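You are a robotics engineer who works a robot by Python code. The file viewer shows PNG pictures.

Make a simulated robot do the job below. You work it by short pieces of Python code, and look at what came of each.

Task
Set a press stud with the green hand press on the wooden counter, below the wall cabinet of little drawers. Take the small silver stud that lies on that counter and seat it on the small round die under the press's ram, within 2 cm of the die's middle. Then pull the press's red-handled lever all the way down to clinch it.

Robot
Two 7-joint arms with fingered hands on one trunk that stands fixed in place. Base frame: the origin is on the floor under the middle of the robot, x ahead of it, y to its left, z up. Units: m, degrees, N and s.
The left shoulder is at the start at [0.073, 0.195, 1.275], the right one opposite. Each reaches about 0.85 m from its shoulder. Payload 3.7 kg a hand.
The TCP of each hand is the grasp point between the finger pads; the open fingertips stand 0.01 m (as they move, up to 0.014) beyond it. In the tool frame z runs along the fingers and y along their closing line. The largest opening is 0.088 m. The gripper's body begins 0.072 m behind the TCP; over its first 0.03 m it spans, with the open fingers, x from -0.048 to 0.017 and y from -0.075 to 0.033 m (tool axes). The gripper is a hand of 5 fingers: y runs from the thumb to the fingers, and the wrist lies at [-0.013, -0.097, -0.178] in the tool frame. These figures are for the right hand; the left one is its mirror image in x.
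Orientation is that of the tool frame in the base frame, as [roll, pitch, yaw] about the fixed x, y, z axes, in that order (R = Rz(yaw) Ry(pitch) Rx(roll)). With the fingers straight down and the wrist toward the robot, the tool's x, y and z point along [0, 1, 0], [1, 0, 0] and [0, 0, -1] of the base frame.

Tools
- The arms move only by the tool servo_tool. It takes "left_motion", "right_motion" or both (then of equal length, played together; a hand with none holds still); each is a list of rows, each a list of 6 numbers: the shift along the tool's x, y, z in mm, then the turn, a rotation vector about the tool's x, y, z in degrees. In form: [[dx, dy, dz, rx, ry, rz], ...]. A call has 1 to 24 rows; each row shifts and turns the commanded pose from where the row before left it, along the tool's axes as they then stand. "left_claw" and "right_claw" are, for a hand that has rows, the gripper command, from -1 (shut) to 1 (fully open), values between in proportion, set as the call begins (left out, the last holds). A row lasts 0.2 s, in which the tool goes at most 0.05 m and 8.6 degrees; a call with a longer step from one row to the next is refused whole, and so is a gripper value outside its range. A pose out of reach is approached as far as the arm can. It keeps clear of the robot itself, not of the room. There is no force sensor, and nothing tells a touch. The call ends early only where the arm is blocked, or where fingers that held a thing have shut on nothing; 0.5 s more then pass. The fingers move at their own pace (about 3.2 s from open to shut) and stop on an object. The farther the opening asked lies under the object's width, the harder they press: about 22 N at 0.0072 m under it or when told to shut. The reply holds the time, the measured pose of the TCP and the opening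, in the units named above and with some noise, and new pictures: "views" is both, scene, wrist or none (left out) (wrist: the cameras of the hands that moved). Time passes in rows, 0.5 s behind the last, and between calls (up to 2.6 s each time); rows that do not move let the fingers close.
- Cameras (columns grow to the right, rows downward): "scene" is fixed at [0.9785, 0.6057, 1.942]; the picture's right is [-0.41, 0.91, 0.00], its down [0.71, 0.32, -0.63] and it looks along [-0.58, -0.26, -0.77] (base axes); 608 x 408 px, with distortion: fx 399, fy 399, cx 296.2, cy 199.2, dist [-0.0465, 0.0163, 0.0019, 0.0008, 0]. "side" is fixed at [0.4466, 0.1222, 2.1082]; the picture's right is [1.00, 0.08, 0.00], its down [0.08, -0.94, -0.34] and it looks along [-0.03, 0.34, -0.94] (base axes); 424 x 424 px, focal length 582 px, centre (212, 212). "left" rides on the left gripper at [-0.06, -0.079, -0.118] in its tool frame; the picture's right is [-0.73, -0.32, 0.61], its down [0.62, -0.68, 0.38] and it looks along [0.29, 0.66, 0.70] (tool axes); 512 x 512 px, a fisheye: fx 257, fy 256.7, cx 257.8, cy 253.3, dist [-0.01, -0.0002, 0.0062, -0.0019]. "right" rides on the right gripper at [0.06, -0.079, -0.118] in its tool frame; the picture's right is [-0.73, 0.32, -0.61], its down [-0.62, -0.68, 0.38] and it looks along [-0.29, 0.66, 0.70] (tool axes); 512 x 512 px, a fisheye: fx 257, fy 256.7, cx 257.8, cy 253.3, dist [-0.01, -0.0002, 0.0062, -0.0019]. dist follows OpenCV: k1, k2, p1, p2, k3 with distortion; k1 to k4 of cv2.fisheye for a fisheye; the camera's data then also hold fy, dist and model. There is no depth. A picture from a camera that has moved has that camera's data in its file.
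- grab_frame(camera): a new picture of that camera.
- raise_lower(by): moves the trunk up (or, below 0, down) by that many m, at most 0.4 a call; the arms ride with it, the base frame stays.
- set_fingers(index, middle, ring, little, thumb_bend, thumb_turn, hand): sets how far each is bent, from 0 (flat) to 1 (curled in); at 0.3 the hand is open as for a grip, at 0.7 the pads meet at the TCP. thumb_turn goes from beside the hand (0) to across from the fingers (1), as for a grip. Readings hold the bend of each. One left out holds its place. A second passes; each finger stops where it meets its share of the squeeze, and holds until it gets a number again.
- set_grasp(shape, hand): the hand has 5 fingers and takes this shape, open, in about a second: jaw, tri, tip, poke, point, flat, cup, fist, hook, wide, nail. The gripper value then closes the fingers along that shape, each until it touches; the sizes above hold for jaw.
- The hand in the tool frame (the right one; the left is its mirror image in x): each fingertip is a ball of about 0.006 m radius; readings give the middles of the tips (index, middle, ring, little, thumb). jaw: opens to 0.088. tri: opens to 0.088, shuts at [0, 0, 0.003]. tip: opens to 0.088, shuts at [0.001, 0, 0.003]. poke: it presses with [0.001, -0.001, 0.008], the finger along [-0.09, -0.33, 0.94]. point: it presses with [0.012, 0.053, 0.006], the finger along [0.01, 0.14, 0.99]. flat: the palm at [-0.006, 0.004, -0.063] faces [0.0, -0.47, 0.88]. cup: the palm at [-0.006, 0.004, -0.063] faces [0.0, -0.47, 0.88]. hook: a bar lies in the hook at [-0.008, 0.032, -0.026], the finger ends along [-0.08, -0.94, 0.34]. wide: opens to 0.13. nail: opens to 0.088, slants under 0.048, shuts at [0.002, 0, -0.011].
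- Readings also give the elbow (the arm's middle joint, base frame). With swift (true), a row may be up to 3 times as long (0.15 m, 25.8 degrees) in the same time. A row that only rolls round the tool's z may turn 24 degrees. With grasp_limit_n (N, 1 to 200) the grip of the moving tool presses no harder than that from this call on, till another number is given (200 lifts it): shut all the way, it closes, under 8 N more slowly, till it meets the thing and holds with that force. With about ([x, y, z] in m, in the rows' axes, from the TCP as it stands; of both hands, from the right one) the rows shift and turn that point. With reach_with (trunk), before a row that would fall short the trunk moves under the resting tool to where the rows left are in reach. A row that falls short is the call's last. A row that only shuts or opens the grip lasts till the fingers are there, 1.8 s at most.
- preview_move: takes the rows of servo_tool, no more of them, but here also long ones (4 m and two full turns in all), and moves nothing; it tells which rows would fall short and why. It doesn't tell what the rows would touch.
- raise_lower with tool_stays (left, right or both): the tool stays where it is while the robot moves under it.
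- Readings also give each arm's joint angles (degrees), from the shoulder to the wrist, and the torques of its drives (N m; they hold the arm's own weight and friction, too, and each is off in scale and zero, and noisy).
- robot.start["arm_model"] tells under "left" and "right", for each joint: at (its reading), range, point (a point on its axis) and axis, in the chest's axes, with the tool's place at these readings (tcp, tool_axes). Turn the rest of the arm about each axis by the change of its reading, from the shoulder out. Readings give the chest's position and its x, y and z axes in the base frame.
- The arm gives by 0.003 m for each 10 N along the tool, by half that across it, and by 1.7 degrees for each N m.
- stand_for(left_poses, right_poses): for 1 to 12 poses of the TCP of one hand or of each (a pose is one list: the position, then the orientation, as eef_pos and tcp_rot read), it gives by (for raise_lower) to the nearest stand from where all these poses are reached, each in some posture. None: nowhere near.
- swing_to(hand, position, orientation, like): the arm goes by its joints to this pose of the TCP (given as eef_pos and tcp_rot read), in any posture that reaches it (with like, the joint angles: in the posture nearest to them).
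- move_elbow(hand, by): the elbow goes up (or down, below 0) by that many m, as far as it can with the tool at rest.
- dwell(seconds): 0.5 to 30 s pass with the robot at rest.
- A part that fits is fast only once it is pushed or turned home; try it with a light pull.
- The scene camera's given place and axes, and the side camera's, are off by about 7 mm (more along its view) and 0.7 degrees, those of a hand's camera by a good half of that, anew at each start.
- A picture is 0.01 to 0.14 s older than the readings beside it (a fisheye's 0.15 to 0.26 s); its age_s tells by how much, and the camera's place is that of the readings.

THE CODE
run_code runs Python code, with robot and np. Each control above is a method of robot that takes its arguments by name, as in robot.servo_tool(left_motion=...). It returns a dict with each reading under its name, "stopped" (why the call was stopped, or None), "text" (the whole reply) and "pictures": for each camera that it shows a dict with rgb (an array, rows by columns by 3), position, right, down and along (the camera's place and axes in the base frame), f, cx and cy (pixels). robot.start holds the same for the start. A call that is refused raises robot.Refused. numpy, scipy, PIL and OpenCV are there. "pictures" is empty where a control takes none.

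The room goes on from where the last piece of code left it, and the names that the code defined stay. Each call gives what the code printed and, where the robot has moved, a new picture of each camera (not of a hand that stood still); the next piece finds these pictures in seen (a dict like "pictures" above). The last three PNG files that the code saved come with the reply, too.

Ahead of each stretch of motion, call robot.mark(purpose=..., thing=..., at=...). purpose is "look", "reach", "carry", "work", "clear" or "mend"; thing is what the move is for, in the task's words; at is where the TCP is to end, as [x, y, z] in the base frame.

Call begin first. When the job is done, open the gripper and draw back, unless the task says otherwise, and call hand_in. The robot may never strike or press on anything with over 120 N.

Request:
begin()

```text
The code runs in /workdir/runs/start0.
t: 0.0
left_eef_pos: [0.3123, 0.4377, 1.4359]
left_tcp_rot: [179.8, 0.1, 90.0]
left_gripper_width: 0.0873
left_shape: jaw
left_bend: [0.3, 0.3, 0.3, 0.3, 0.3, 0.97]
left_fingertips: [[-0.0056, 0.0489, 0.0016], [0.0093, 0.0502, 0.0037], [0.0233, 0.0498, -0.0005], [0.0361, 0.0476, -0.0157], [0.0008, -0.05, 0.0014]]
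left_joint angles: [48.1, 118.0, 1.7, 102.7, 119.0, -92.0, 12.0]
left_joint torques: [0.74, 9.2, 5.34, -1.79, -0.15, 0.41, 0.02]
left_elbow: [-0.0135, 0.4859, 1.4083]
right_eef_pos: [0.4276, 0.0541, 1.5203]
right_tcp_rot: [-179.9, -0.1, 89.9]
right_gripper_width: 0.0876
right_shape: jaw
right_bend: [0.3, 0.3, 0.3, 0.3, 0.3, 0.97]
right_fingertips: [[0.0049, 0.0487, 0.0018], [-0.0093, 0.0493, 0.0026], [-0.0231, 0.0503, 0.0], [-0.0361, 0.048, -0.0159], [0.0003, -0.0493, 0.0016]]
right_joint angles: [152.4, 9.6, -89.0, 73.4, -71.3, 100.0, -114.2]
right_joint torques: [9.19, 3.88, 3.81, -4.41, -0.42, -0.26, -0.01]
right_elbow: [0.2514, -0.2191, 1.5553]
trunk travel left (down, up): [-0.292, 0.123]
chest position: [0.0536, 0.0, 1.2766]
chest axes: [[0.9969, -0.0004, -0.0782], [0.0004, 1.0, 0.0], [0.0782, 0.0, 0.9969]]
at 0 s; pictures: scene, right, left, side
```

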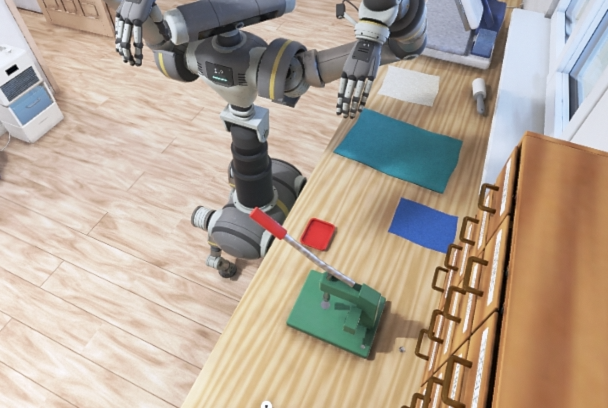

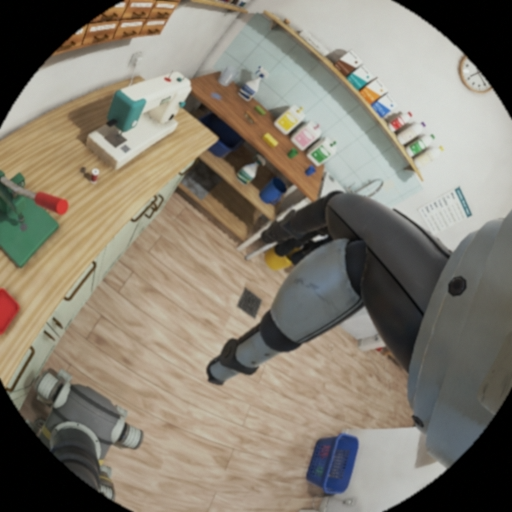

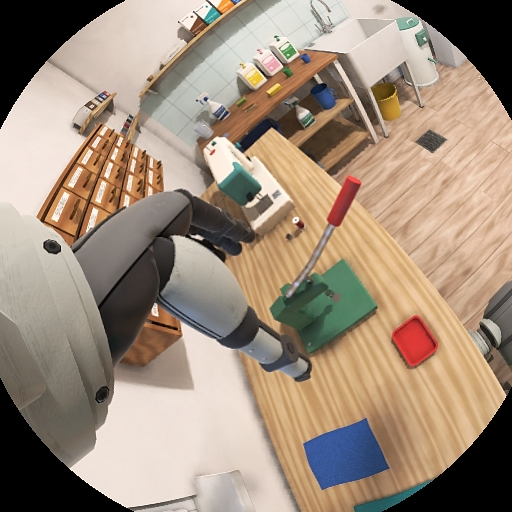

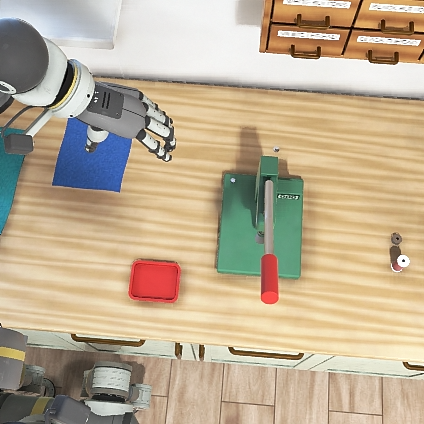

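```python
import cv2, json
from PIL import Image
from scipy.spatial.transform import Rotation as Rot
S=robot.start
print(S.keys())
P=S['pictures']
for k,p in P.items():
    print(k,{a:(b if a!='rgb' else b.shape) for a,b in p.items()})
print(S['arm_model'])
def crop(p,box,sc,name):
    im=Image.fromarray(p['rgb'] if isinstance(p,dict) else p).crop(box)
    im=im.resize((int(im.width*sc),int(im.height*sc)),Image.BICUBIC); im.save(name)
crop(P['scene'],(240,190,440,380),5,'a.png')
crop(P['side'],(190,120,340,320),5,'b.png')
crop(P['left'],(240,160,400,380),5,'c.png')
```

```text
dict_keys(['stopped', 'text', 't', 'left_eef_pos', 'left_tcp_rot', 'left_gripper_width', 'left_shape', 'left_bend', 'left_fingertips', 'left_joint angles', 'left_joint torques', 'left_elbow', 'right_eef_pos', 'right_tcp_rot', 'right_gripper_width', 'right_shape', 'right_bend', 'right_fingertips', 'right_joint angles', 'right_joint torques', 'right_elbow', 'trunk travel left (down, up)', 'chest position', 'chest axes', 'pictures', 'arm_model'])
scene {'position': array([0.9785, 0.6057, 1.942 ]), 'right': array([-0.4118,  0.9113,  0.    ]), 'down': array([ 0.7061,  0.319 , -0.6322]), 'along': array([-0.5761, -0.2603, -0.7748]), 'f': 399.0, 'cx': 296.2, 'cy': 199.2, 'fy': 399.0, 'dist': array([-0.0465,  0.0163,  0.0019,  0.0008,  0.    ]), 'model': 'radial', 'age_s': 0.11, 'rgb': (408, 608, 3)}
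right {'position': array([0.3491, 0.1137, 1.6371]), 'right': array([ 0.3212, -0.7276,  0.6062]), 'down': array([-0.6821, -0.6218, -0.3849]), 'along': array([ 0.6569, -0.2899, -0.696 ]), 'f': 257.0, 'cx': 257.8, 'cy': 253.3, 'fy': 256.7, 'dist': array([-0.01  , -0.0002,  0.0062, -0.0019]), 'model': 'fisheye', 'age_s': 0.195, 'rgb': (512, 512, 3)}
left {'position': array([0.2332, 0.3783, 1.5534]), 'right': array([-0.322 , -0.7261, -0.6075]), 'down': array([-0.6813,  0.6233, -0.3838]), 'along': array([ 0.6574,  0.2902, -0.6954]), 'f': 257.0, 'cx': 257.8, 'cy': 253.3, 'fy': 256.7, 'dist': array([-0.01  , -0.0002,  0.0062, -0.0019]), 'model': 'fisheye', 'age_s': 0.203, 'rgb': (512, 512, 3)}
side {'position': array([0.4466, 0.1222, 2.1082]), 'right': array([0.9965, 0.0834, 0.    ]), 'down': array([ 0.0785, -0.9382, -0.337 ]), 'along': array([-0.0281,  0.3359, -0.9415]), 'f': 582.5, 'cx': 212.0, 'cy': 212.0, 'age_s': 0.101, 'rgb': (424, 424, 3)}
{'left': {'at': [48.1, 117.98, 1.72, 102.66, 119.01, -92.02, 11.99], 'range': [[-66.0, 170.0], [-23.0, 147.0], [-147.0, 147.0], [2.0, 144.0], [-164.0, 164.0], [-115.0, 115.0], [-172.0, 172.0]], 'point': [[0.02, 0.125, 0.0], [0.02, 0.195, 0.0], [-0.0149, 0.2832, 0.0313], [-0.0768, 0.4885, 0.1271], [-0.0131, 0.4939, 0.2076], [0.1349, 0.4506, 0.3485], [0.1714, 0.4506, 0.3074]], 'axis': [[0.0, -1.0, 0.0], [0.6678, 0.0, 0.7443], [0.3492, -0.8831, -0.3133], [0.6771, 0.4689, -0.5671], [-0.7085, 0.2072, -0.6746], [-0.1545, -0.9783, -0.1383], [-0.6632, -0.0011, 0.7484]], 'slides': [False, False, False, False, False, False, False], 'tcp': [0.2456, 0.4382, 0.1789], 'tool_axes': [[-0.001, 1.0, 0.0005], [0.9969, 0.0009, 0.0793], [0.0793, 0.0006, -0.9969]]}, 'right': {'at': [152.45, 9.55, -88.98, 73.43, -71.26, 99.98, -114.18], 'range': [[-66.0, 170.0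], [-23.0, 147.0], [-147.0, 147.0], [2.0, 144.0], [-164.0, 164.0], [-115.0, 115.0], [-172.0, 172.0]], 'point': [[0.02, -0.125, 0.0], [0.02, -0.195, 0.0], [0.0655, -0.2116, 0.0873], [0.1736, -0.2206, 0.2956], [0.2048, -0.1456, 0.3586], [0.2441, 0.0419, 0.4418], [0.2806, 0.0419, 0.4006]], 'axis': [[0.0, -1.0, 0.0], [0.8866, 0.0, -0.4626], [0.4562, -0.1659, 0.8743], [-0.8878, -0.0175, 0.4599], [0.1886, 0.8977, 0.3982], [-0.6828, 0.4113, -0.6038], [0.6625, 0.0, -0.7491]], 'slides': [False, False, False, False, False, False, False], 'tcp': [0.3547, 0.0546, 0.2721], 'tool_axes': [[0.0013, 1.0, 0.0012], [0.9969, -0.0014, 0.0782], [0.0782, 0.0011, -0.9969]]}}
at 0 s; pictures: a.png, b.png, c.png
```

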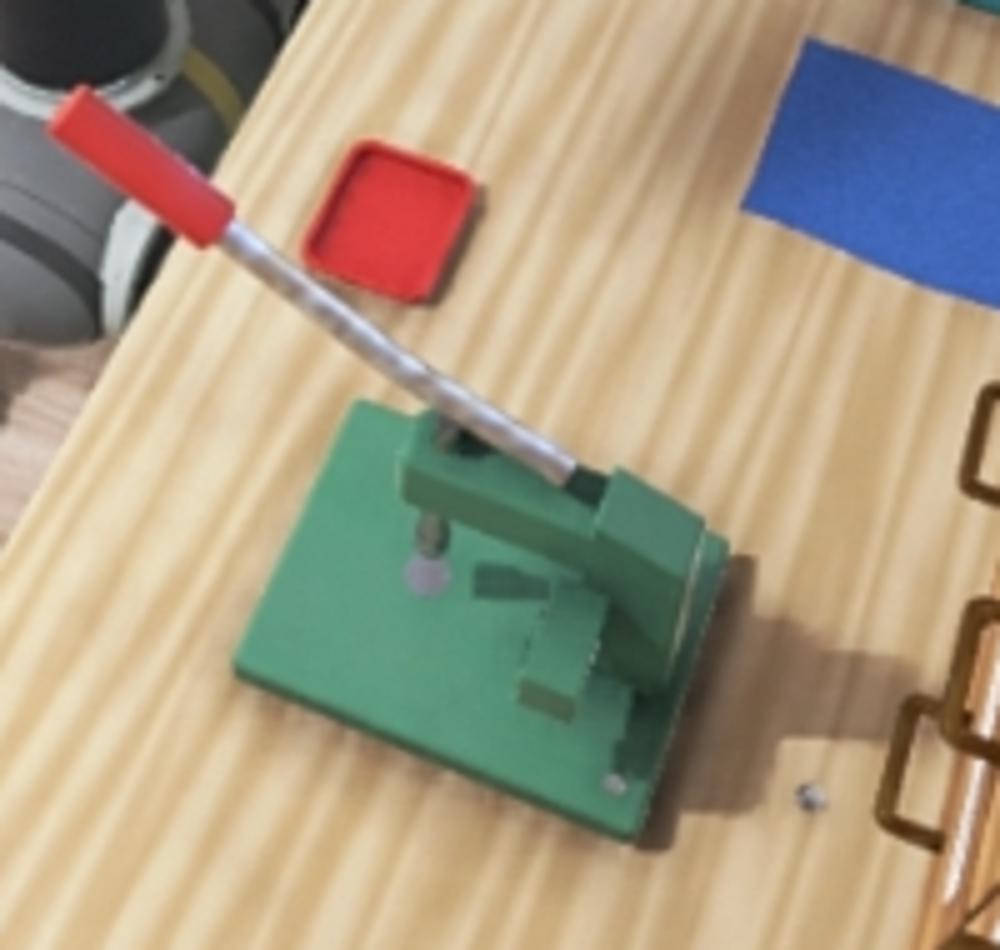

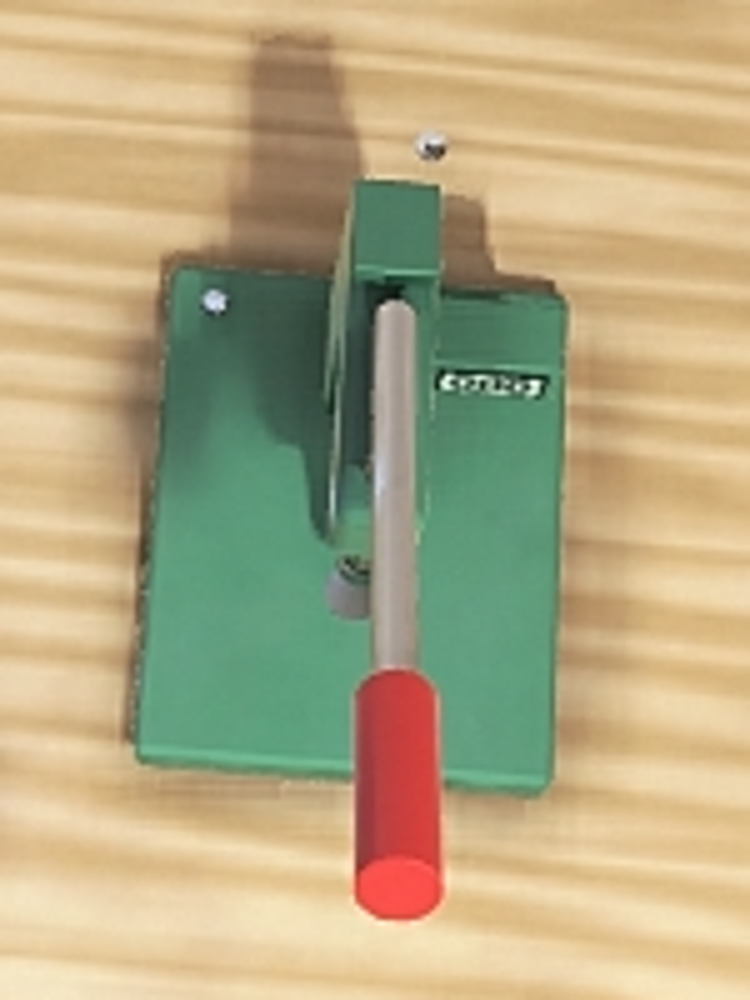

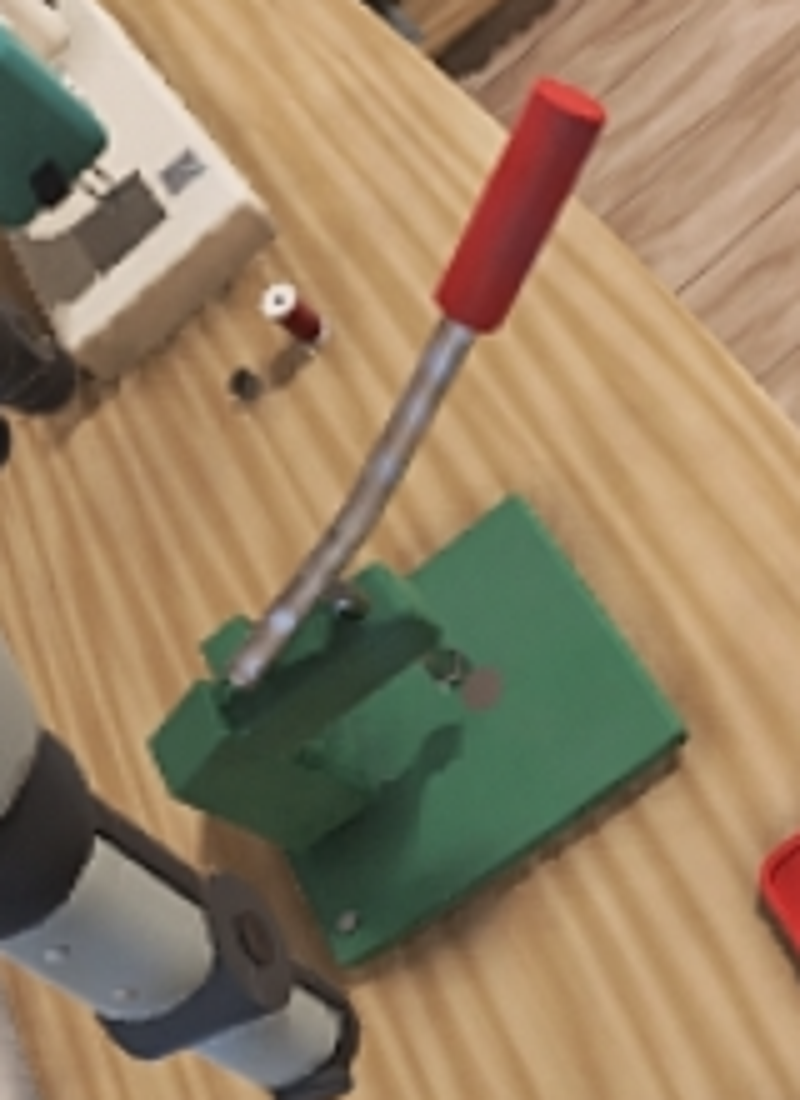

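```python
def K(p): return np.array([[p['f'],0,p['cx']],[0,p.get('fy',p['f']),p['cy']],[0,0,1.]])
def Rc(p): return np.array([p['right'],p['down'],p['along']]).T
def ray(p,uv):
    pt=np.array(uv,float).reshape(1,1,2)
    if p.get('model')=='fisheye': n=cv2.fisheye.undistortPoints(pt,K(p),np.array(p['dist'],float))
    elif 'dist' in p: n=cv2.undistortPoints(pt,K(p),np.array(p['dist'],float))
    else: n=cv2.undistortPoints(pt,K(p),None)
    d=Rc(p)@np.r_[n.ravel(),1]; return np.array(p['position']),d/np.linalg.norm(d)
def proj(p,X):
    X=np.atleast_2d(X).astype(float); c=(X-p['position'])@Rc(p)
    if p.get('model')=='fisheye':
        r=np.hypot(c[:,0],c[:,1]); th=np.arctan2(r,c[:,2]); k=p['dist']
        td=th*(1+k[0]*th**2+k[1]*th**4+k[2]*th**6+k[3]*th**8)
        return np.c_[p['f']*td*c[:,0]/r+p['cx'],p['fy']*td*c[:,1]/r+p['cy']]
    u,_=cv2.projectPoints(c,np.zeros(3),np.zeros(3),K(p),np.array(p['dist'],float) if 'dist' in p else None)
    return u.reshape(-1,2)
def tri(obs):
    A=np.zeros((3,3));b=np.zeros(3)
    for p,uv in obs:
        o,d=ray(p,uv);M=np.eye(3)-np.outer(d,d);A+=M;b+=M@o
    X=np.linalg.solve(A,b)
    return X,[np.round(proj(p,X)[0]-uv,1) for p,uv in obs]
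def onz(p,uv,z):
    o,d=ray(p,uv);return o+d*(z-o[2])/d[2]
def avg(cam,n=8):
    fr=[robot.grab_frame(camera=cam)['pictures'][cam] for i in range(n)]
    p=dict(fr[-1]); p['rgb']=np.mean([f['rgb'].astype(float) for f in fr],0).round().astype(np.uint8)
    for k in ['position','right','down','along']: p[k]=np.mean([f[k] for f in fr],0)
    return p
np.set_printoptions(precision=4,suppress=True)
P0={c:avg(c) for c in ['scene','side','left','right']}
def gcrop(p,box,sc,name,pts=None,step=10):
    x0,y0,x1,y1=box
    im=cv2.resize(p['rgb'][y0:y1,x0:x1],None,fx=sc,fy=sc,interpolation=cv2.INTER_CUBIC).copy()
    for x in range((x0//step+1)*step,x1,step):
        X=int((x-x0+.5)*sc); cv2.line(im,(X,0),(X,8),(0,0,255),1); cv2.putText(im,str(x),(X-12,20),0,0.4,(0,0,255),1)
    for y in range((y0//step+1)*step,y1,step):
        Y=int((y-y0+.5)*sc); cv2.line(im,(0,Y),(8,Y),(0,0,255),1); cv2.putText(im,str(y),(10,Y+4),0,0.4,(0,0,255),1)
    if pts is not None:
        for u,v in pts: cv2.circle(im,(int((u-x0+.5)*sc),int((v-y0+.5)*sc)),3,(255,0,255),-1)
    Image.fromarray(im).save(name)
sc=lambda u,v:(240+u/5-.5,190+v/5-.5)
sd=lambda u,v:(190+u/5-.5,120+v/5-.5)
lf=lambda u,v:(240+u/5-.5,160+v/5-.5)
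F={'stud':dict(scene=sc(811,796),side=sd(431,146)),
'die':dict(scene=sc(427,574),side=sd(352,594),left=lf(482,689)),
'front_x+':dict(scene=sc(235,660),side=sd(552,782),left=lf(515,494)),
'front_x-':dict(scene=sc(358,402),side=sd(137,750),left=lf(688,734)),
'back_x-':dict(scene=sc(727,540),side=sd(174,266),left=lf(342,964)),
'back_x+':dict(scene=sc(637,828),side=sd(567,296)),
'handle_end':dict(scene=sc(68,108),side=sd(399,887),left=lf(572,100)),
'handle_start':dict(scene=sc(217,226),side=sd(397,695),left=lf(466,312)),
'lever_root':dict(scene=sc(570,472),side=sd(396,305),left=lf(240,680)),
'col_back_x-':dict(scene=sc(703,520),side=sd(356,181),left=lf(150,742)),
'col_front_x-':dict(scene=sc(618,468),side=sd(355,270),left=lf(205,682)),
}
for k,v in F.items():
    print(k,tri([(P0[c],uv) for c,uv in v.items()]))
gcrop(P0['scene'],(280,250,420,370),8,'a.png')
gcrop(P0['side'],(205,135,315,290),7,'b.png')
gcrop(P0['right'],(0,130,130,280),7,'c.png')
```

```text
stud (array([0.5453, 0.714 , 0.9027]), [array([ 1.5, -0.5]), array([0.9, 1.5])])
die (array([0.5202, 0.4906, 0.9214]), [array([ 2.1, -0.5]), array([1. , 1.9]), array([ 0.1, -0.5])])
front_x+ (array([0.6069, 0.4158, 0.9185]), [array([ 2.2, -0.2]), array([0.5, 2.3]), array([-0.3, -0.6])])
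front_x- (array([0.4336, 0.4146, 0.9139]), [array([ 2.4, -0.5]), array([0.6, 3.1]), array([-0.6, -0.6])])
back_x- (array([0.4333, 0.6341, 0.9214]), [array([ 2. , -0.7]), array([1. , 2.5]), array([-0.3, -0.1])])
back_x+ (array([0.6063, 0.6355, 0.9253]), [array([ 1.3, -0.5]), array([0.9, 1.3])])
handle_end (array([0.5208, 0.3003, 1.2354]), [array([ 2.9, -0.2]), array([1.5, 3.1]), array([-0., -1.])])
handle_start (array([0.5208, 0.3733, 1.1866]), [array([ 3.1, -0.3]), array([1.3, 3. ]), array([ 0.1, -1.2])])
lever_root (array([0.5192, 0.5526, 1.0874]), [array([ 2.3, -0.4]), array([0.4, 3. ]), array([-0.6, -0.5])])
col_back_x- (array([0.5125, 0.6095, 1.0838]), [array([-0.5, -2.6]), array([6.3, 1.1]), array([0.3, 3.9])])
col_front_x- (array([0.5119, 0.5655, 1.0991]), [array([-0.5, -2.4]), array([5.7, 1. ]), array([0.3, 3.7])])
at 0 s; pictures: a.png, b.png, c.png
```

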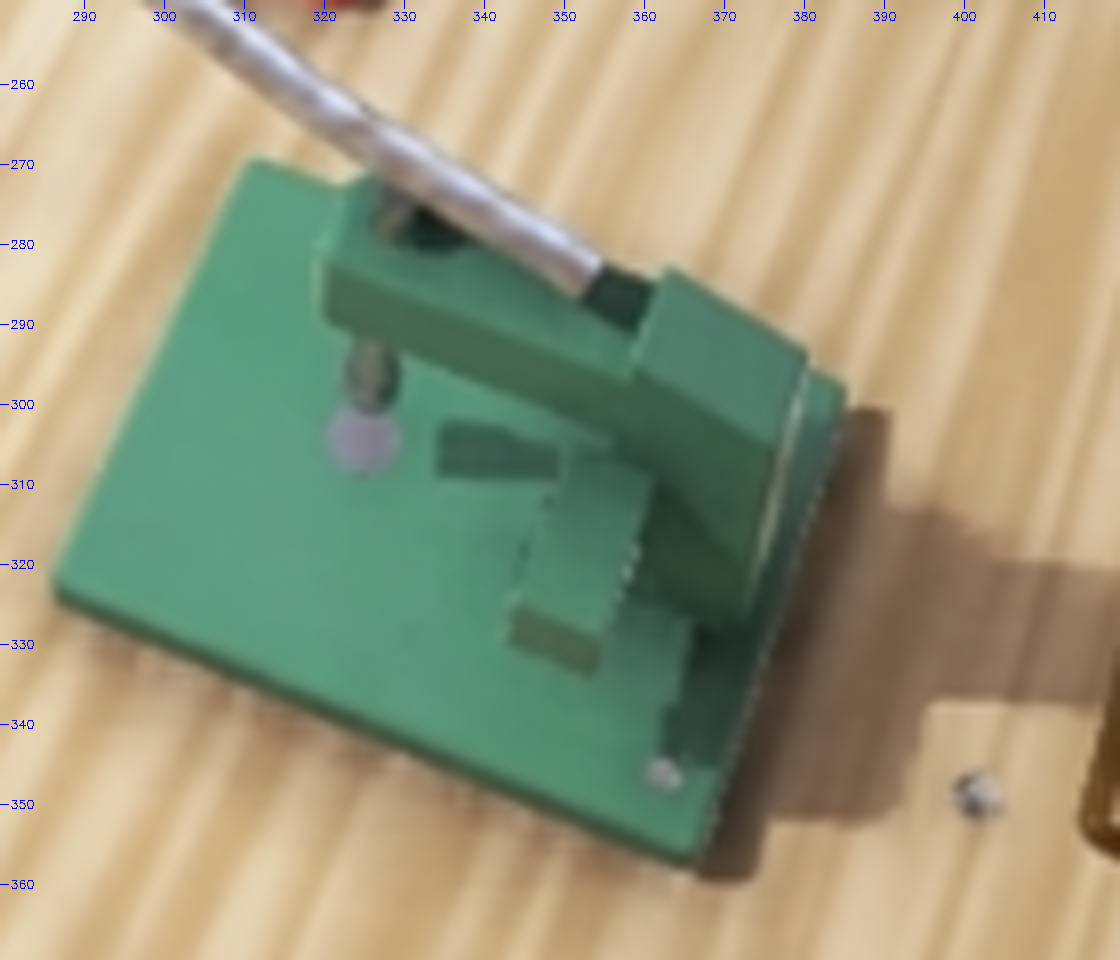

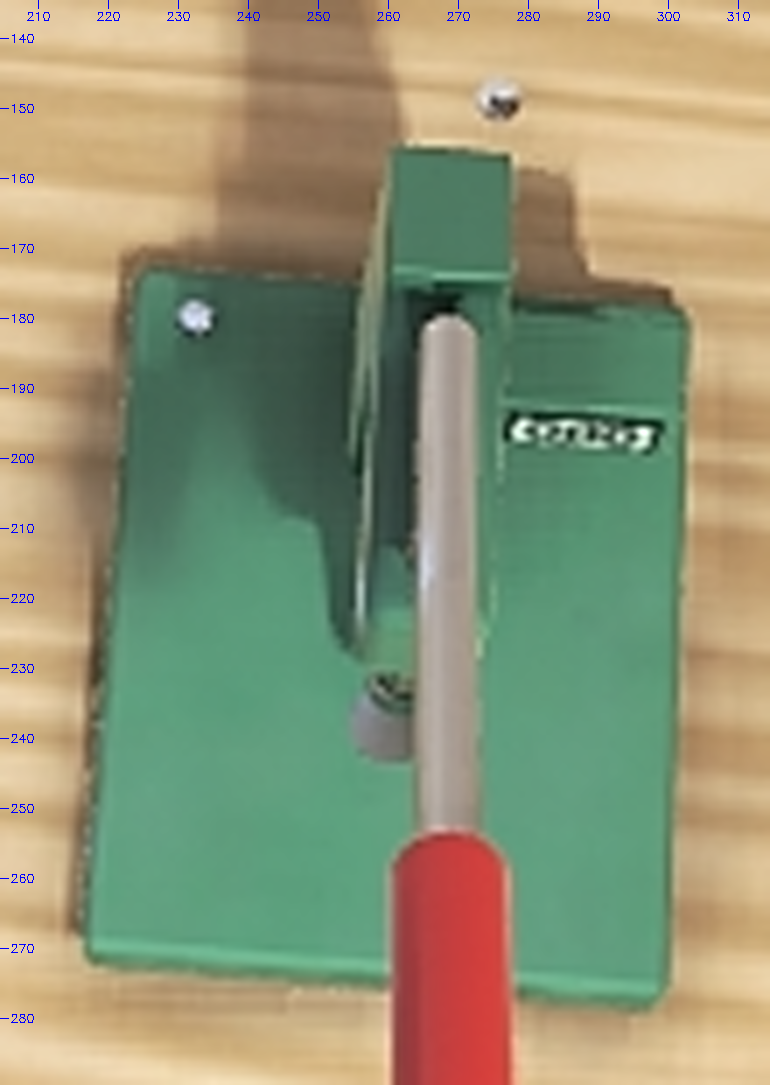

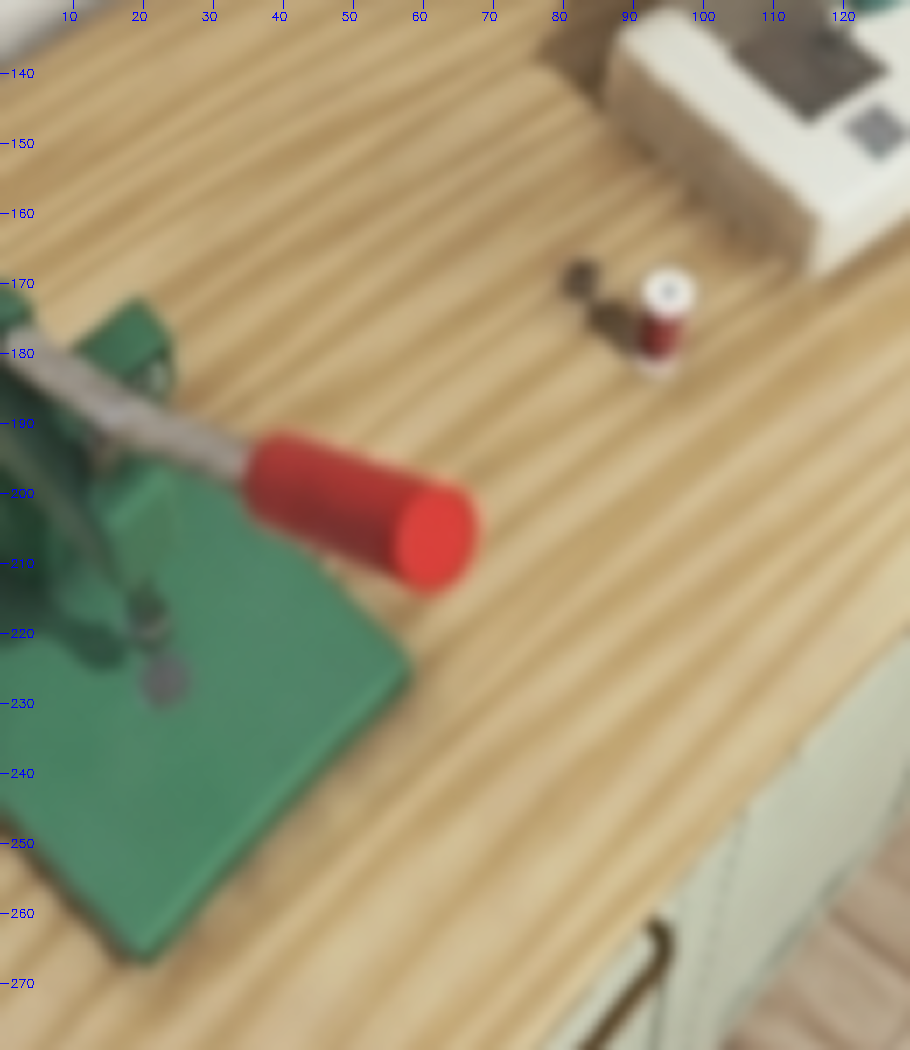

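```python
gcrop(P0['scene'],(300,0,608,408),3,'a.png',step=20)
gcrop(P0['side'],(0,0,424,424),3,'b.png',step=20)
gcrop(P0['left'],(0,100,512,512),3,'c.png',step=20)
```

```text
at 0 s; pictures: a.png, b.png, c.png
```

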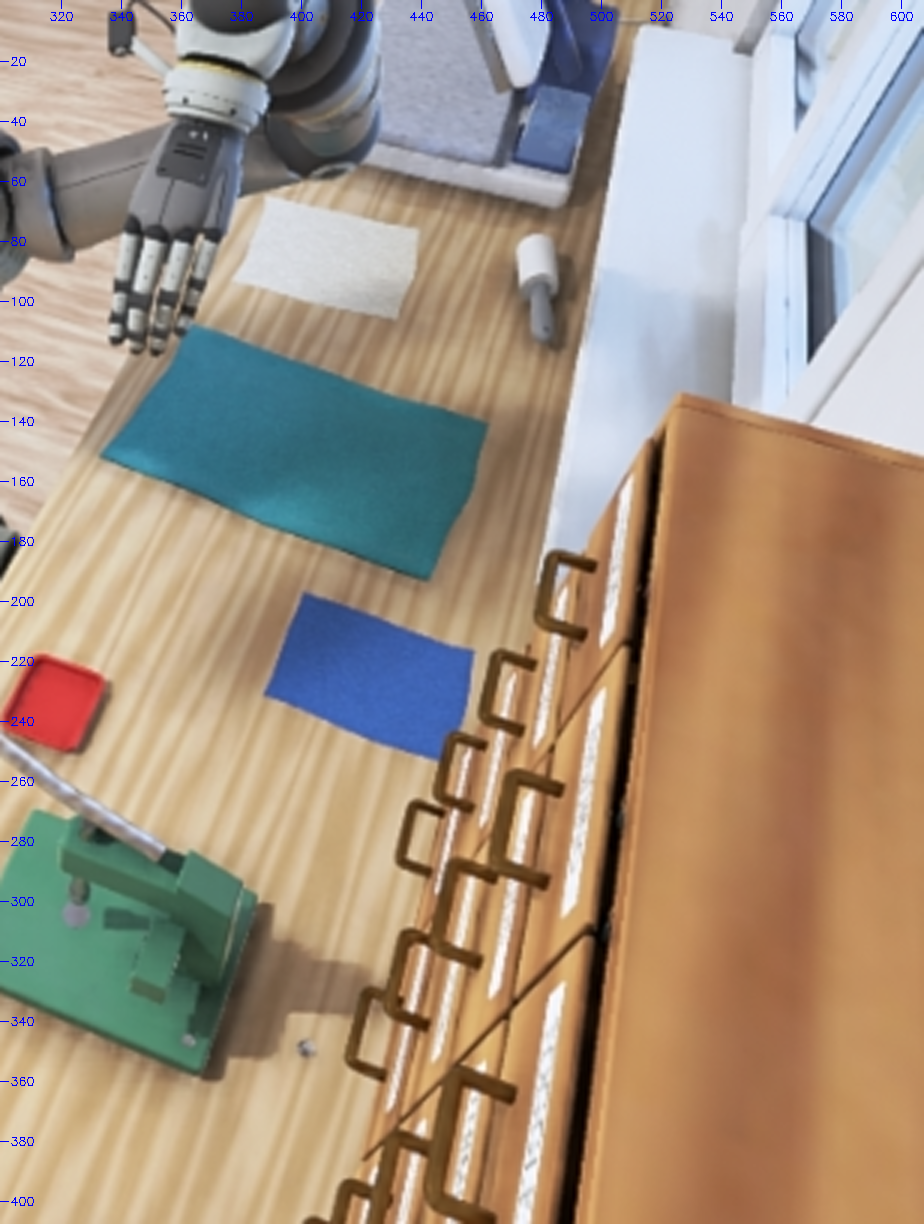

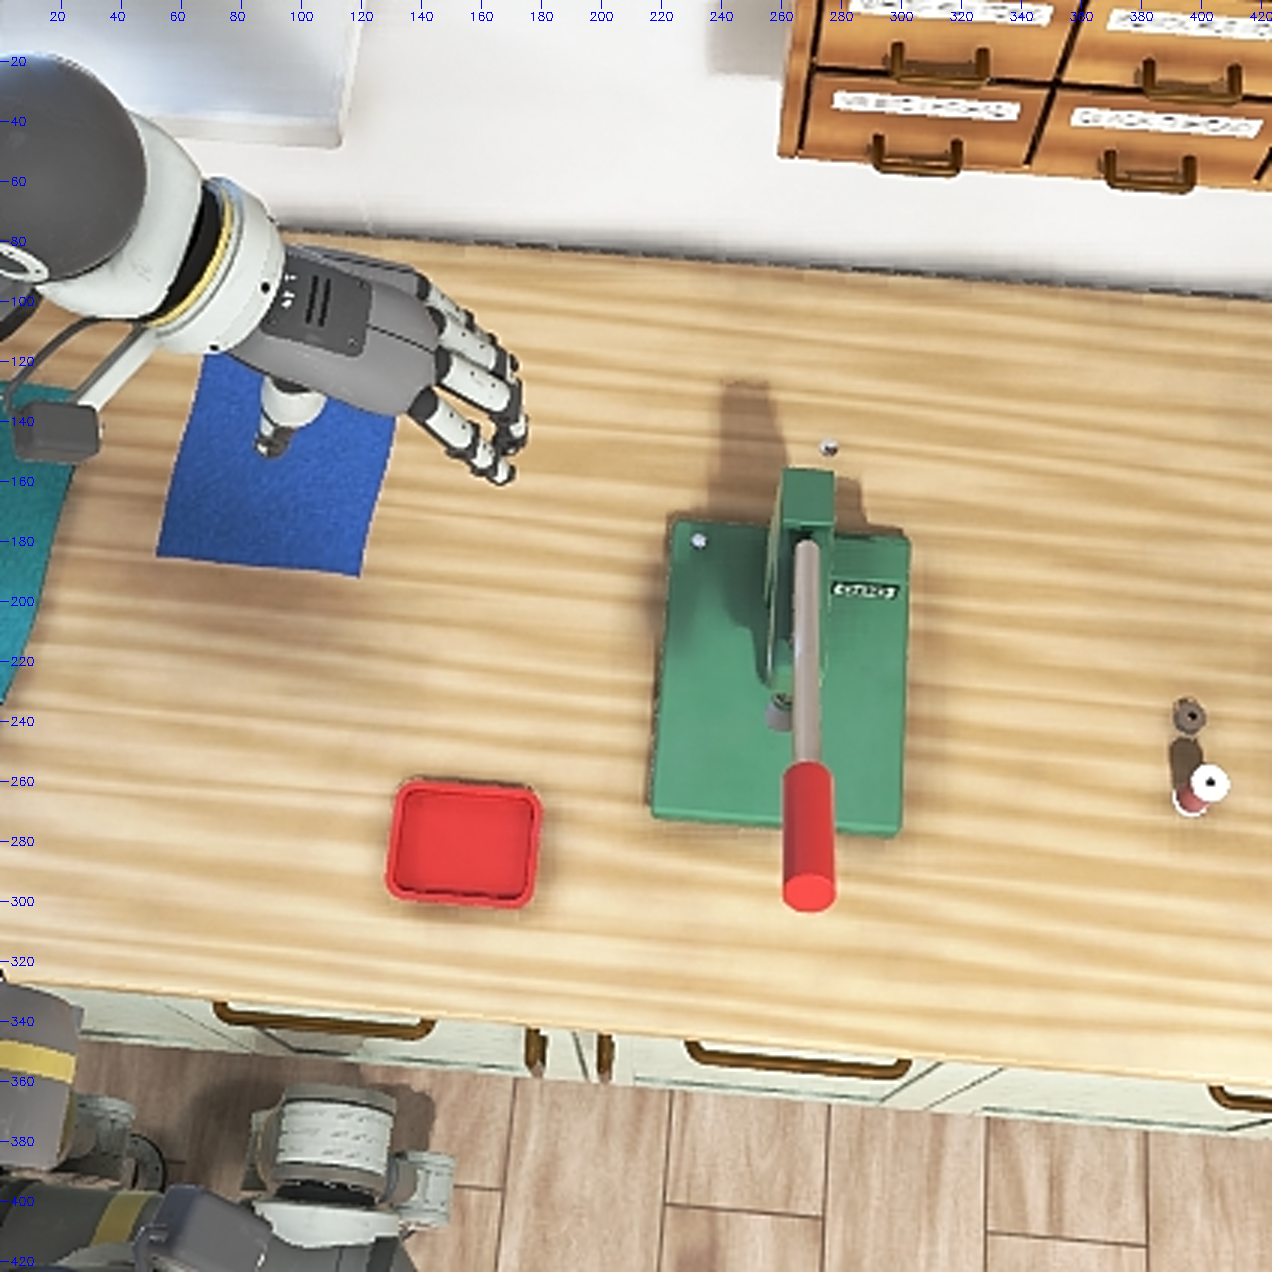

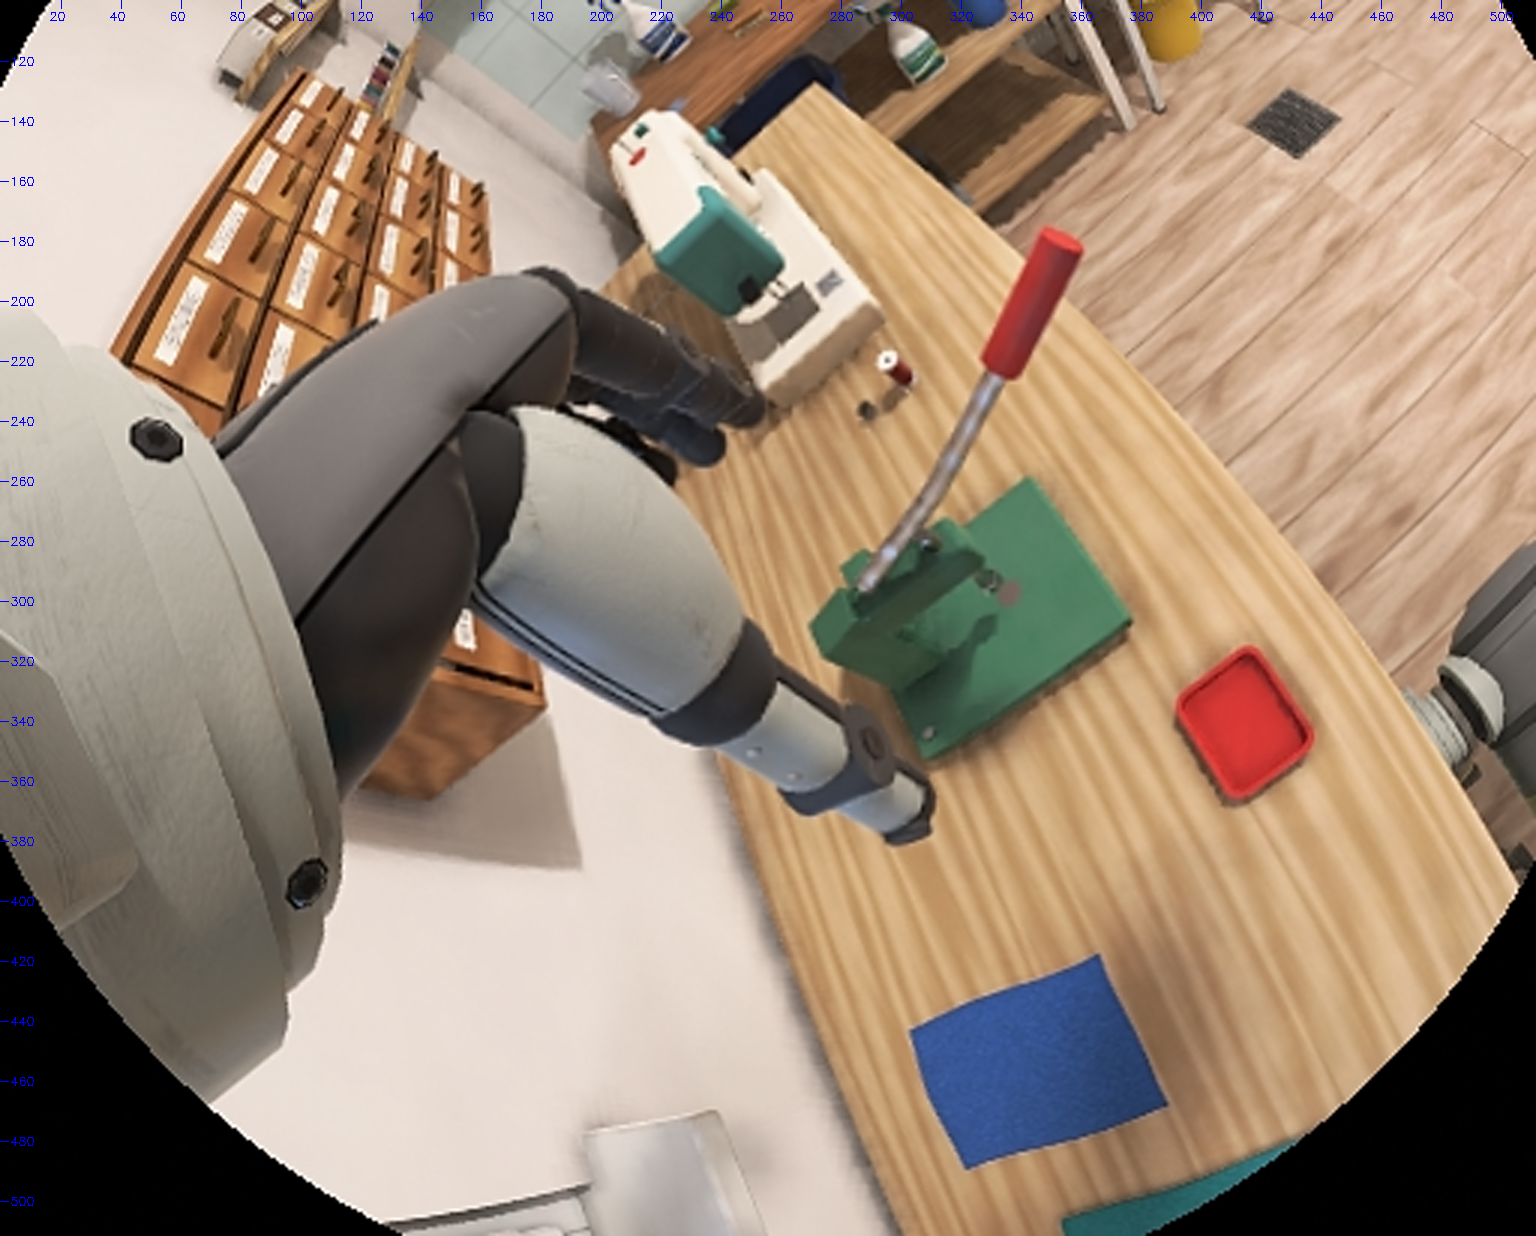

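```python
from scipy.optimize import least_squares
s3=lambda u,v:(300+u/3-.5,v/3-.5)
d3=lambda u,v:(u/3-.5,v/3-.5)
l3=lambda u,v:(u/3-.5,100+v/3-.5)
s8=lambda u,v:(280+u/8-.5,250+v/8-.5)
d7=lambda u,v:(205+u/7-.5,135+v/7-.5)
r7=lambda u,v:(u/7-.5,130+v/7-.5)
F.pop('col_back_x-');F.pop('col_front_x-')
F['stud']=dict(scene=s8(978,795),side=d7(498,99))
F['die']=dict(scene=s8(364,440),side=d7(388,728),left=lf(482,689),right=r7(163,681))
F['front_x+']['right']=r7(413,670);F['front_x-']['right']=r7(144,958)
F['handle_end']['right']=r7(436,540)
F['blue1']=dict(scene=s3(303,592),side=d3(157,555),left=l3(1168,1105))
F['blue2']=dict(scene=s3(264,696),side=d3(361,577),left=l3(1099,953))
F['blue3']=dict(scene=s3(474,652),left=l3(966,1169))
F['spool']=dict(side=d3(1210,782),left=lf(280,300),right=r7(669,291))
F['bobbin']=dict(side=d3(1190,716),left=lf(245,383),right=r7(581,278))
F['bolt-']=dict(side=d7(196,317),left=lf(347,921))
F['cab_corner']=dict(side=d3(781,156),left=l3(546,706))
F['col_back_x-']=dict(scene=s8(806,352),side=d7(392,147),left=lf(172,797))
F['col_back_x+']=dict(scene=s8(773,447),side=d7(511,154),left=lf(149,742))
F['col_front_x+']=dict(scene=s8(634,358),side=d7(509,276),left=lf(203,682))
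F['col_front_x-']=dict(scene=s8(669,268),side=d7(391,270))
F['ram_bot']=dict(scene=s8(371,392),side=d7(394,690),left=lf(455,670),right=r7(150,630))
F['head_front_top_x+']=dict(scene=s8(328,255),left=lf(380,565),right=r7(168,470))
def adj(p,d):
    q=dict(p);R=Rot.from_rotvec(d[3:]).as_matrix()
    q['position']=p['position']+d[:3]
    for k in['right','down','along']:q[k]=R@p[k]
    return q
def BA(PP,F,sig):
    cams=list(PP);names=list(F)
    X0=np.array([tri([(PP[c],uv) for c,uv in F[n].items()])[0] for n in names])
    def res(x):
        Q={c:adj(PP[c],x[6*i:6*i+6]) for i,c in enumerate(cams)}
        X=x[6*len(cams):].reshape(-1,3);r=[]
        for j,n in enumerate(names):
            for c,uv in F[n].items(): r+=list((proj(Q[c],X[j])[0]-uv)/0.5)
        for i,c in enumerate(cams): r+=list(x[6*i:6*i+3]/sig[c][0])+list(x[6*i+3:6*i+6]/np.radians(sig[c][1]))
        return np.array(r)
    s=least_squares(res,np.r_[np.zeros(6*len(cams)),X0.ravel()],loss='soft_l1',x_scale=0.01)
    Q={c:adj(PP[c],s.x[6*i:6*i+6]) for i,c in enumerate(cams)}
    for i,c in enumerate(cams): print(c,s.x[6*i:6*i+3],np.degrees(s.x[6*i+3:6*i+6]))
    for n in names: print(n,*tri([(Q[c],uv) for c,uv in F[n].items()]))
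    return Q
Q0=BA(P0,F,dict(scene=(.005,.5),side=(.005,.5),left=(.003,.3),right=(.003,.3)))
print(onz(Q0['side'],d3(700,256),0.9),onz(Q0['side'],d3(700,1040),0.9))
print(tri([(Q0['side'],d3(343,128)),(Q0['left'],l3(712,1113))]))
```

```text
scene [-0.0033  0.0039 -0.0024] [ 0.0047 -0.0086 -0.3989]
side [ 0.0016 -0.0018  0.0009] [-0.0671  0.0271 -0.0027]
left [0.0002 0.0005 0.0002] [0.1212 0.0463 0.0179]
right [ 0.0003 -0.0011  0.0002] [-0.0338 -0.1394 -0.0849]
stud [0.5444 0.7184 0.8955] [array([-0.1,  0. ]), array([-0. , -0.1])]
die [0.5196 0.4934 0.9181] [array([ 0. , -0.1]), array([ 0.2, -0.5]), array([0.4, 0.1]), array([ 0.2, -0.1])]
front_x+ [0.6057 0.4172 0.9142] [array([-0.1,  0.4]), array([-0.9,  0.6]), array([0.5, 0. ]), array([-0.1, -1.1])]
front_x- [0.4331 0.4168 0.9102] [array([0.1, 0.1]), array([-0.,  1.]), array([-0.3, -0.2]), array([-0.6, -0. ])]
back_x- [0.4329 0.6377 0.9176] [array([ 0.2, -0.2]), array([0.5, 0.4]), array([-0. ,  0.2])]
back_x+ [0.6055 0.6387 0.9199] [array([-0.4,  0.2]), array([-0.3, -0.4])]
handle_end [0.5196 0.3026 1.2345] [array([ 0., -0.]), array([-0. , -0.1]), array([0.1, 0. ]), array([ 0.1, -0.1])]
handle_start [0.52   0.3756 1.1853] [array([0.4, 0. ]), array([0.1, 0.2]), array([ 0.2, -0.3])]
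lever_root [0.519  0.5554 1.0853] [array([0.1, 0. ]), array([-0.2,  0.6]), array([-0.5,  0. ])]
blue1 [0.0485 0.5847 0.9017] [array([ 0.1, -0. ]), array([-0.1,  0. ]), array([-0.1, -0.1])]
blue2 [0.2015 0.5823 0.8967] [array([-0.2,  0.1]), array([-0.2, -0.2]), array([-0.1,  0. ])]
blue3 [0.0532 0.7774 0.8991] [array([-0.,  0.]), array([-0.,  0.])]
spool [0.8135 0.4624 0.9449] [array([-0.1, -0.3]), array([-0.1, -0.1]), array([0.1, 0.2])]
bobbin [0.8126 0.5212 0.9048] [array([-0.3,  0.2]), array([0. , 0.2]), array([ 0.2, -0.3])]
bolt- [0.4511 0.6209 0.924 ] [array([ 0. , -0.2]), array([ 0.1, -0.1])]
cab_corner [0.4799 0.7219 1.2583] [array([-0. , -0.1]), array([ 0.1, -0.1])]
col_back_x- [0.5033 0.6202 1.06  ] [array([ 0. , -0.2]), array([ 0.5, -0.2]), array([0.3, 0.2])]
col_back_x+ [0.5364 0.6203 1.0597] [array([ 0.1, -0.1]), array([0.2, 0.1]), array([0. , 0.1])]
col_front_x+ [0.5352 0.5746 1.077 ] [array([0. , 0.1]), array([-0.2,  0.3]), array([-0.3, -0.1])]
col_front_x- [0.5031 0.5747 1.0767] [array([-0.1,  0. ]), array([-0.1, -0.1])]
ram_bot [0.5198 0.4935 0.9574] [array([ 0. , -0.4]), array([ 0.9, -0.6]), array([0.3, 0.2]), array([0.2, 0.3])]
head_front_top_x+ [0.5348 0.478  1.0656] [array([-0.3,  0.1]), array([-0.7, -0.2]), array([-0.3,  0.6])]
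[0.4343 0.8759 0.9   ] [0.478  0.2647 0.9   ]
(array([0.198 , 0.8013, 1.1406]), [array([0.7, 0.6]), array([-0.3,  0.7])])
at 0 s; pictures: none, as the robot has not moved
```

```python
def Rof(az,tilt=0,pitch=0):
    # az: heading of tool y; tilt: lean of the hand toward its little-finger side; pitch: wrist lowered
    R=Rot.from_euler('xyz',[180,0,90+az],degrees=True)*Rot.from_euler('y',-tilt,degrees=True)*Rot.from_euler('x',-pitch,degrees=True)
    return R
def pose(p,R): return list(map(float,p))+list(map(float,R.as_euler('xyz',degrees=True)))
W=np.array([0.013,-0.097,-0.178]);CAM=np.array([-0.06,-0.079,-0.118])
stud=np.array([0.544,0.717,0.9]);die=np.array([0.5196,0.4934,0.918])
for tilt in [0,15,25]:
  for az in [0,10,20,30,40]:
    R=Rof(az,tilt)
    r=robot.stand_for(left_poses=[pose(stud,R)])
    print(tilt,az,stud+R.apply(W),stud+R.apply(CAM),r['text'][:150].replace('\n',' | '))
for tilt in [25,35]:
  for az in [45,70,90,110]:
    R=Rof(az,tilt)
    r=robot.stand_for(left_poses=[pose(die,R)])
    print(tilt,az,die+R.apply(W),die+R.apply(CAM),r['text'][:150].replace('\n',' | '))
```

```text
0 0 [0.447 0.73  1.078] [0.465 0.657 1.018] by: -0.2
0 10 [0.4462 0.713  1.078 ] [0.4766 0.6442 1.018 ] by: -0.2
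0 20 [0.4484 0.696  1.078 ] [0.4903 0.6336 1.018 ] by: -0.2
0 30 [0.4535 0.6798 1.078 ] [0.5056 0.6255 1.018 ] by: -0.2
0 40 [0.4613 0.6646 1.078 ] [0.522  0.6203 1.018 ] by: -0.2
15 0 [0.447  0.7756 1.0686] [0.465  0.6896 1.0295] by: None
15 10 [0.4383 0.7579 1.0686] [0.471  0.6763 1.0295] by: -0.2
15 20 [0.4328 0.7389 1.0686] [0.4791 0.6642 1.0295] by: -0.2
15 30 [0.4307 0.7193 1.0686] [0.4893 0.6538 1.0295] by: -0.2
15 40 [0.432  0.6996 1.0686] [0.5011 0.6452 1.0295] by: -0.2
25 0 [0.447  0.804  1.0558] [0.465  0.7125 1.0323] by: None
25 10 [0.4334 0.7858 1.0558] [0.467  0.6988 1.0323] by: None
25 20 [0.4231 0.7656 1.0558] [0.4713 0.6857 1.0323] by: -0.2
25 30 [0.4165 0.7439 1.0558] [0.4778 0.6736 1.0323] by: -0.2
25 40 [0.4138 0.7213 1.0558] [0.4864 0.6628 1.0323] by: -0.2
25 45 [0.3895 0.4863 1.0738] [0.4669 0.4343 1.0503] by: 0.0
25 70 [0.4047 0.432  1.0738] [0.4968 0.4176 1.0503] by: 0.0
25 90 [0.4326 0.3964 1.0738] [0.5241 0.4144 1.0503] by: 0.0
25 110 [0.471  0.3725 1.0738] [0.5509 0.4207 1.0503] by: 0.0
35 45 [0.3713 0.5045 1.0564] [0.4506 0.4506 1.0491] by: 0.0
35 70 [0.3805 0.4408 1.0564] [0.4752 0.4255 1.0491] by: 0.0
35 90 [0.4069 0.3964 1.0564] [0.5011 0.4144 1.0491] by: 0.0
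35 110 [0.4468 0.3637 1.0564] [0.5292 0.4128 1.0491] by: 0.0
at 0 s; pictures: scene, side
```

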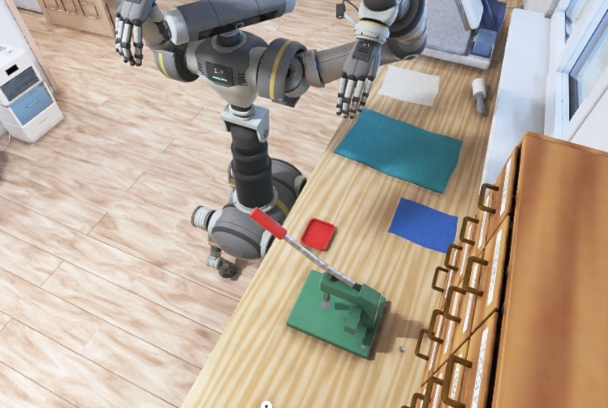

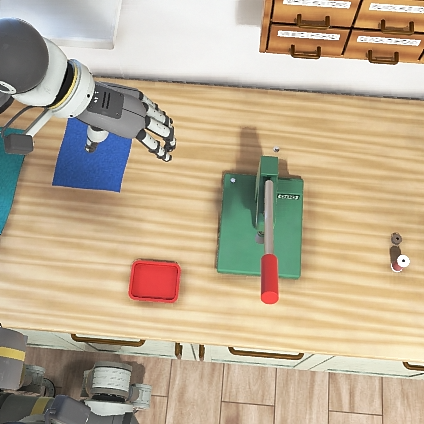

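```python
robot.mark(purpose="reach",thing="small silver stud",at=[0.544,0.717,0.905])
r=robot.raise_lower(by=-0.2); last=r
print(r['text'])
```

```text
t: 3.0
left_eef_pos: [0.3103, 0.4385, 1.2379]
left_tcp_rot: [179.8, 0.1, 90.0]
left_gripper_width: 0.0873
left_shape: jaw
left_bend: [0.3, 0.3, 0.3, 0.3, 0.3, 0.97]
left_fingertips: [[-0.0056, 0.0489, 0.0016], [0.0093, 0.0502, 0.0037], [0.0233, 0.0498, -0.0005], [0.0361, 0.0476, -0.0157], [0.0008, -0.05, 0.0014]]
left_joint angles: [112.3, 118.2, -4.2, 105.9, 124.6, -115.2, 13.5]
left_joint torques: [-4.29, 2.64, 2.63, -0.66, -0.21, 0.51, 0.11]
left_elbow: [0.086, 0.4905, 1.1327]
right_eef_pos: [0.5347, 0.0538, 1.2497]
right_tcp_rot: [-166.7, 0.0, 89.9]
right_gripper_width: 0.0876
right_shape: jaw
right_bend: [0.3, 0.3, 0.3, 0.3, 0.3, 0.97]
right_fingertips: [[0.0049, 0.0487, 0.0018], [-0.0093, 0.0493, 0.0026], [-0.0231, 0.0503, 0.0], [-0.0361, 0.048, -0.0159], [0.0003, -0.0493, 0.0016]]
right_joint angles: [168.8, 9.8, -68.4, 84.3, -74.0, 115.4, -98.6]
right_joint torques: [10.01, 3.6, 4.72, -3.13, -0.38, -0.17, -0.03]
right_elbow: [0.4748, -0.2209, 1.2914]
trunk travel left (down, up): [-0.092, 0.323]
chest position: [0.2118, -0.0003, 1.0771]
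chest axes: [[0.7899, 0.0, -0.6132], [-0.0001, 1.0, -0.0001], [0.6132, 0.0001, 0.7899]]
the right hand was carried 0.107 m aside
at 3 s; pictures: scene, right, left, side
```

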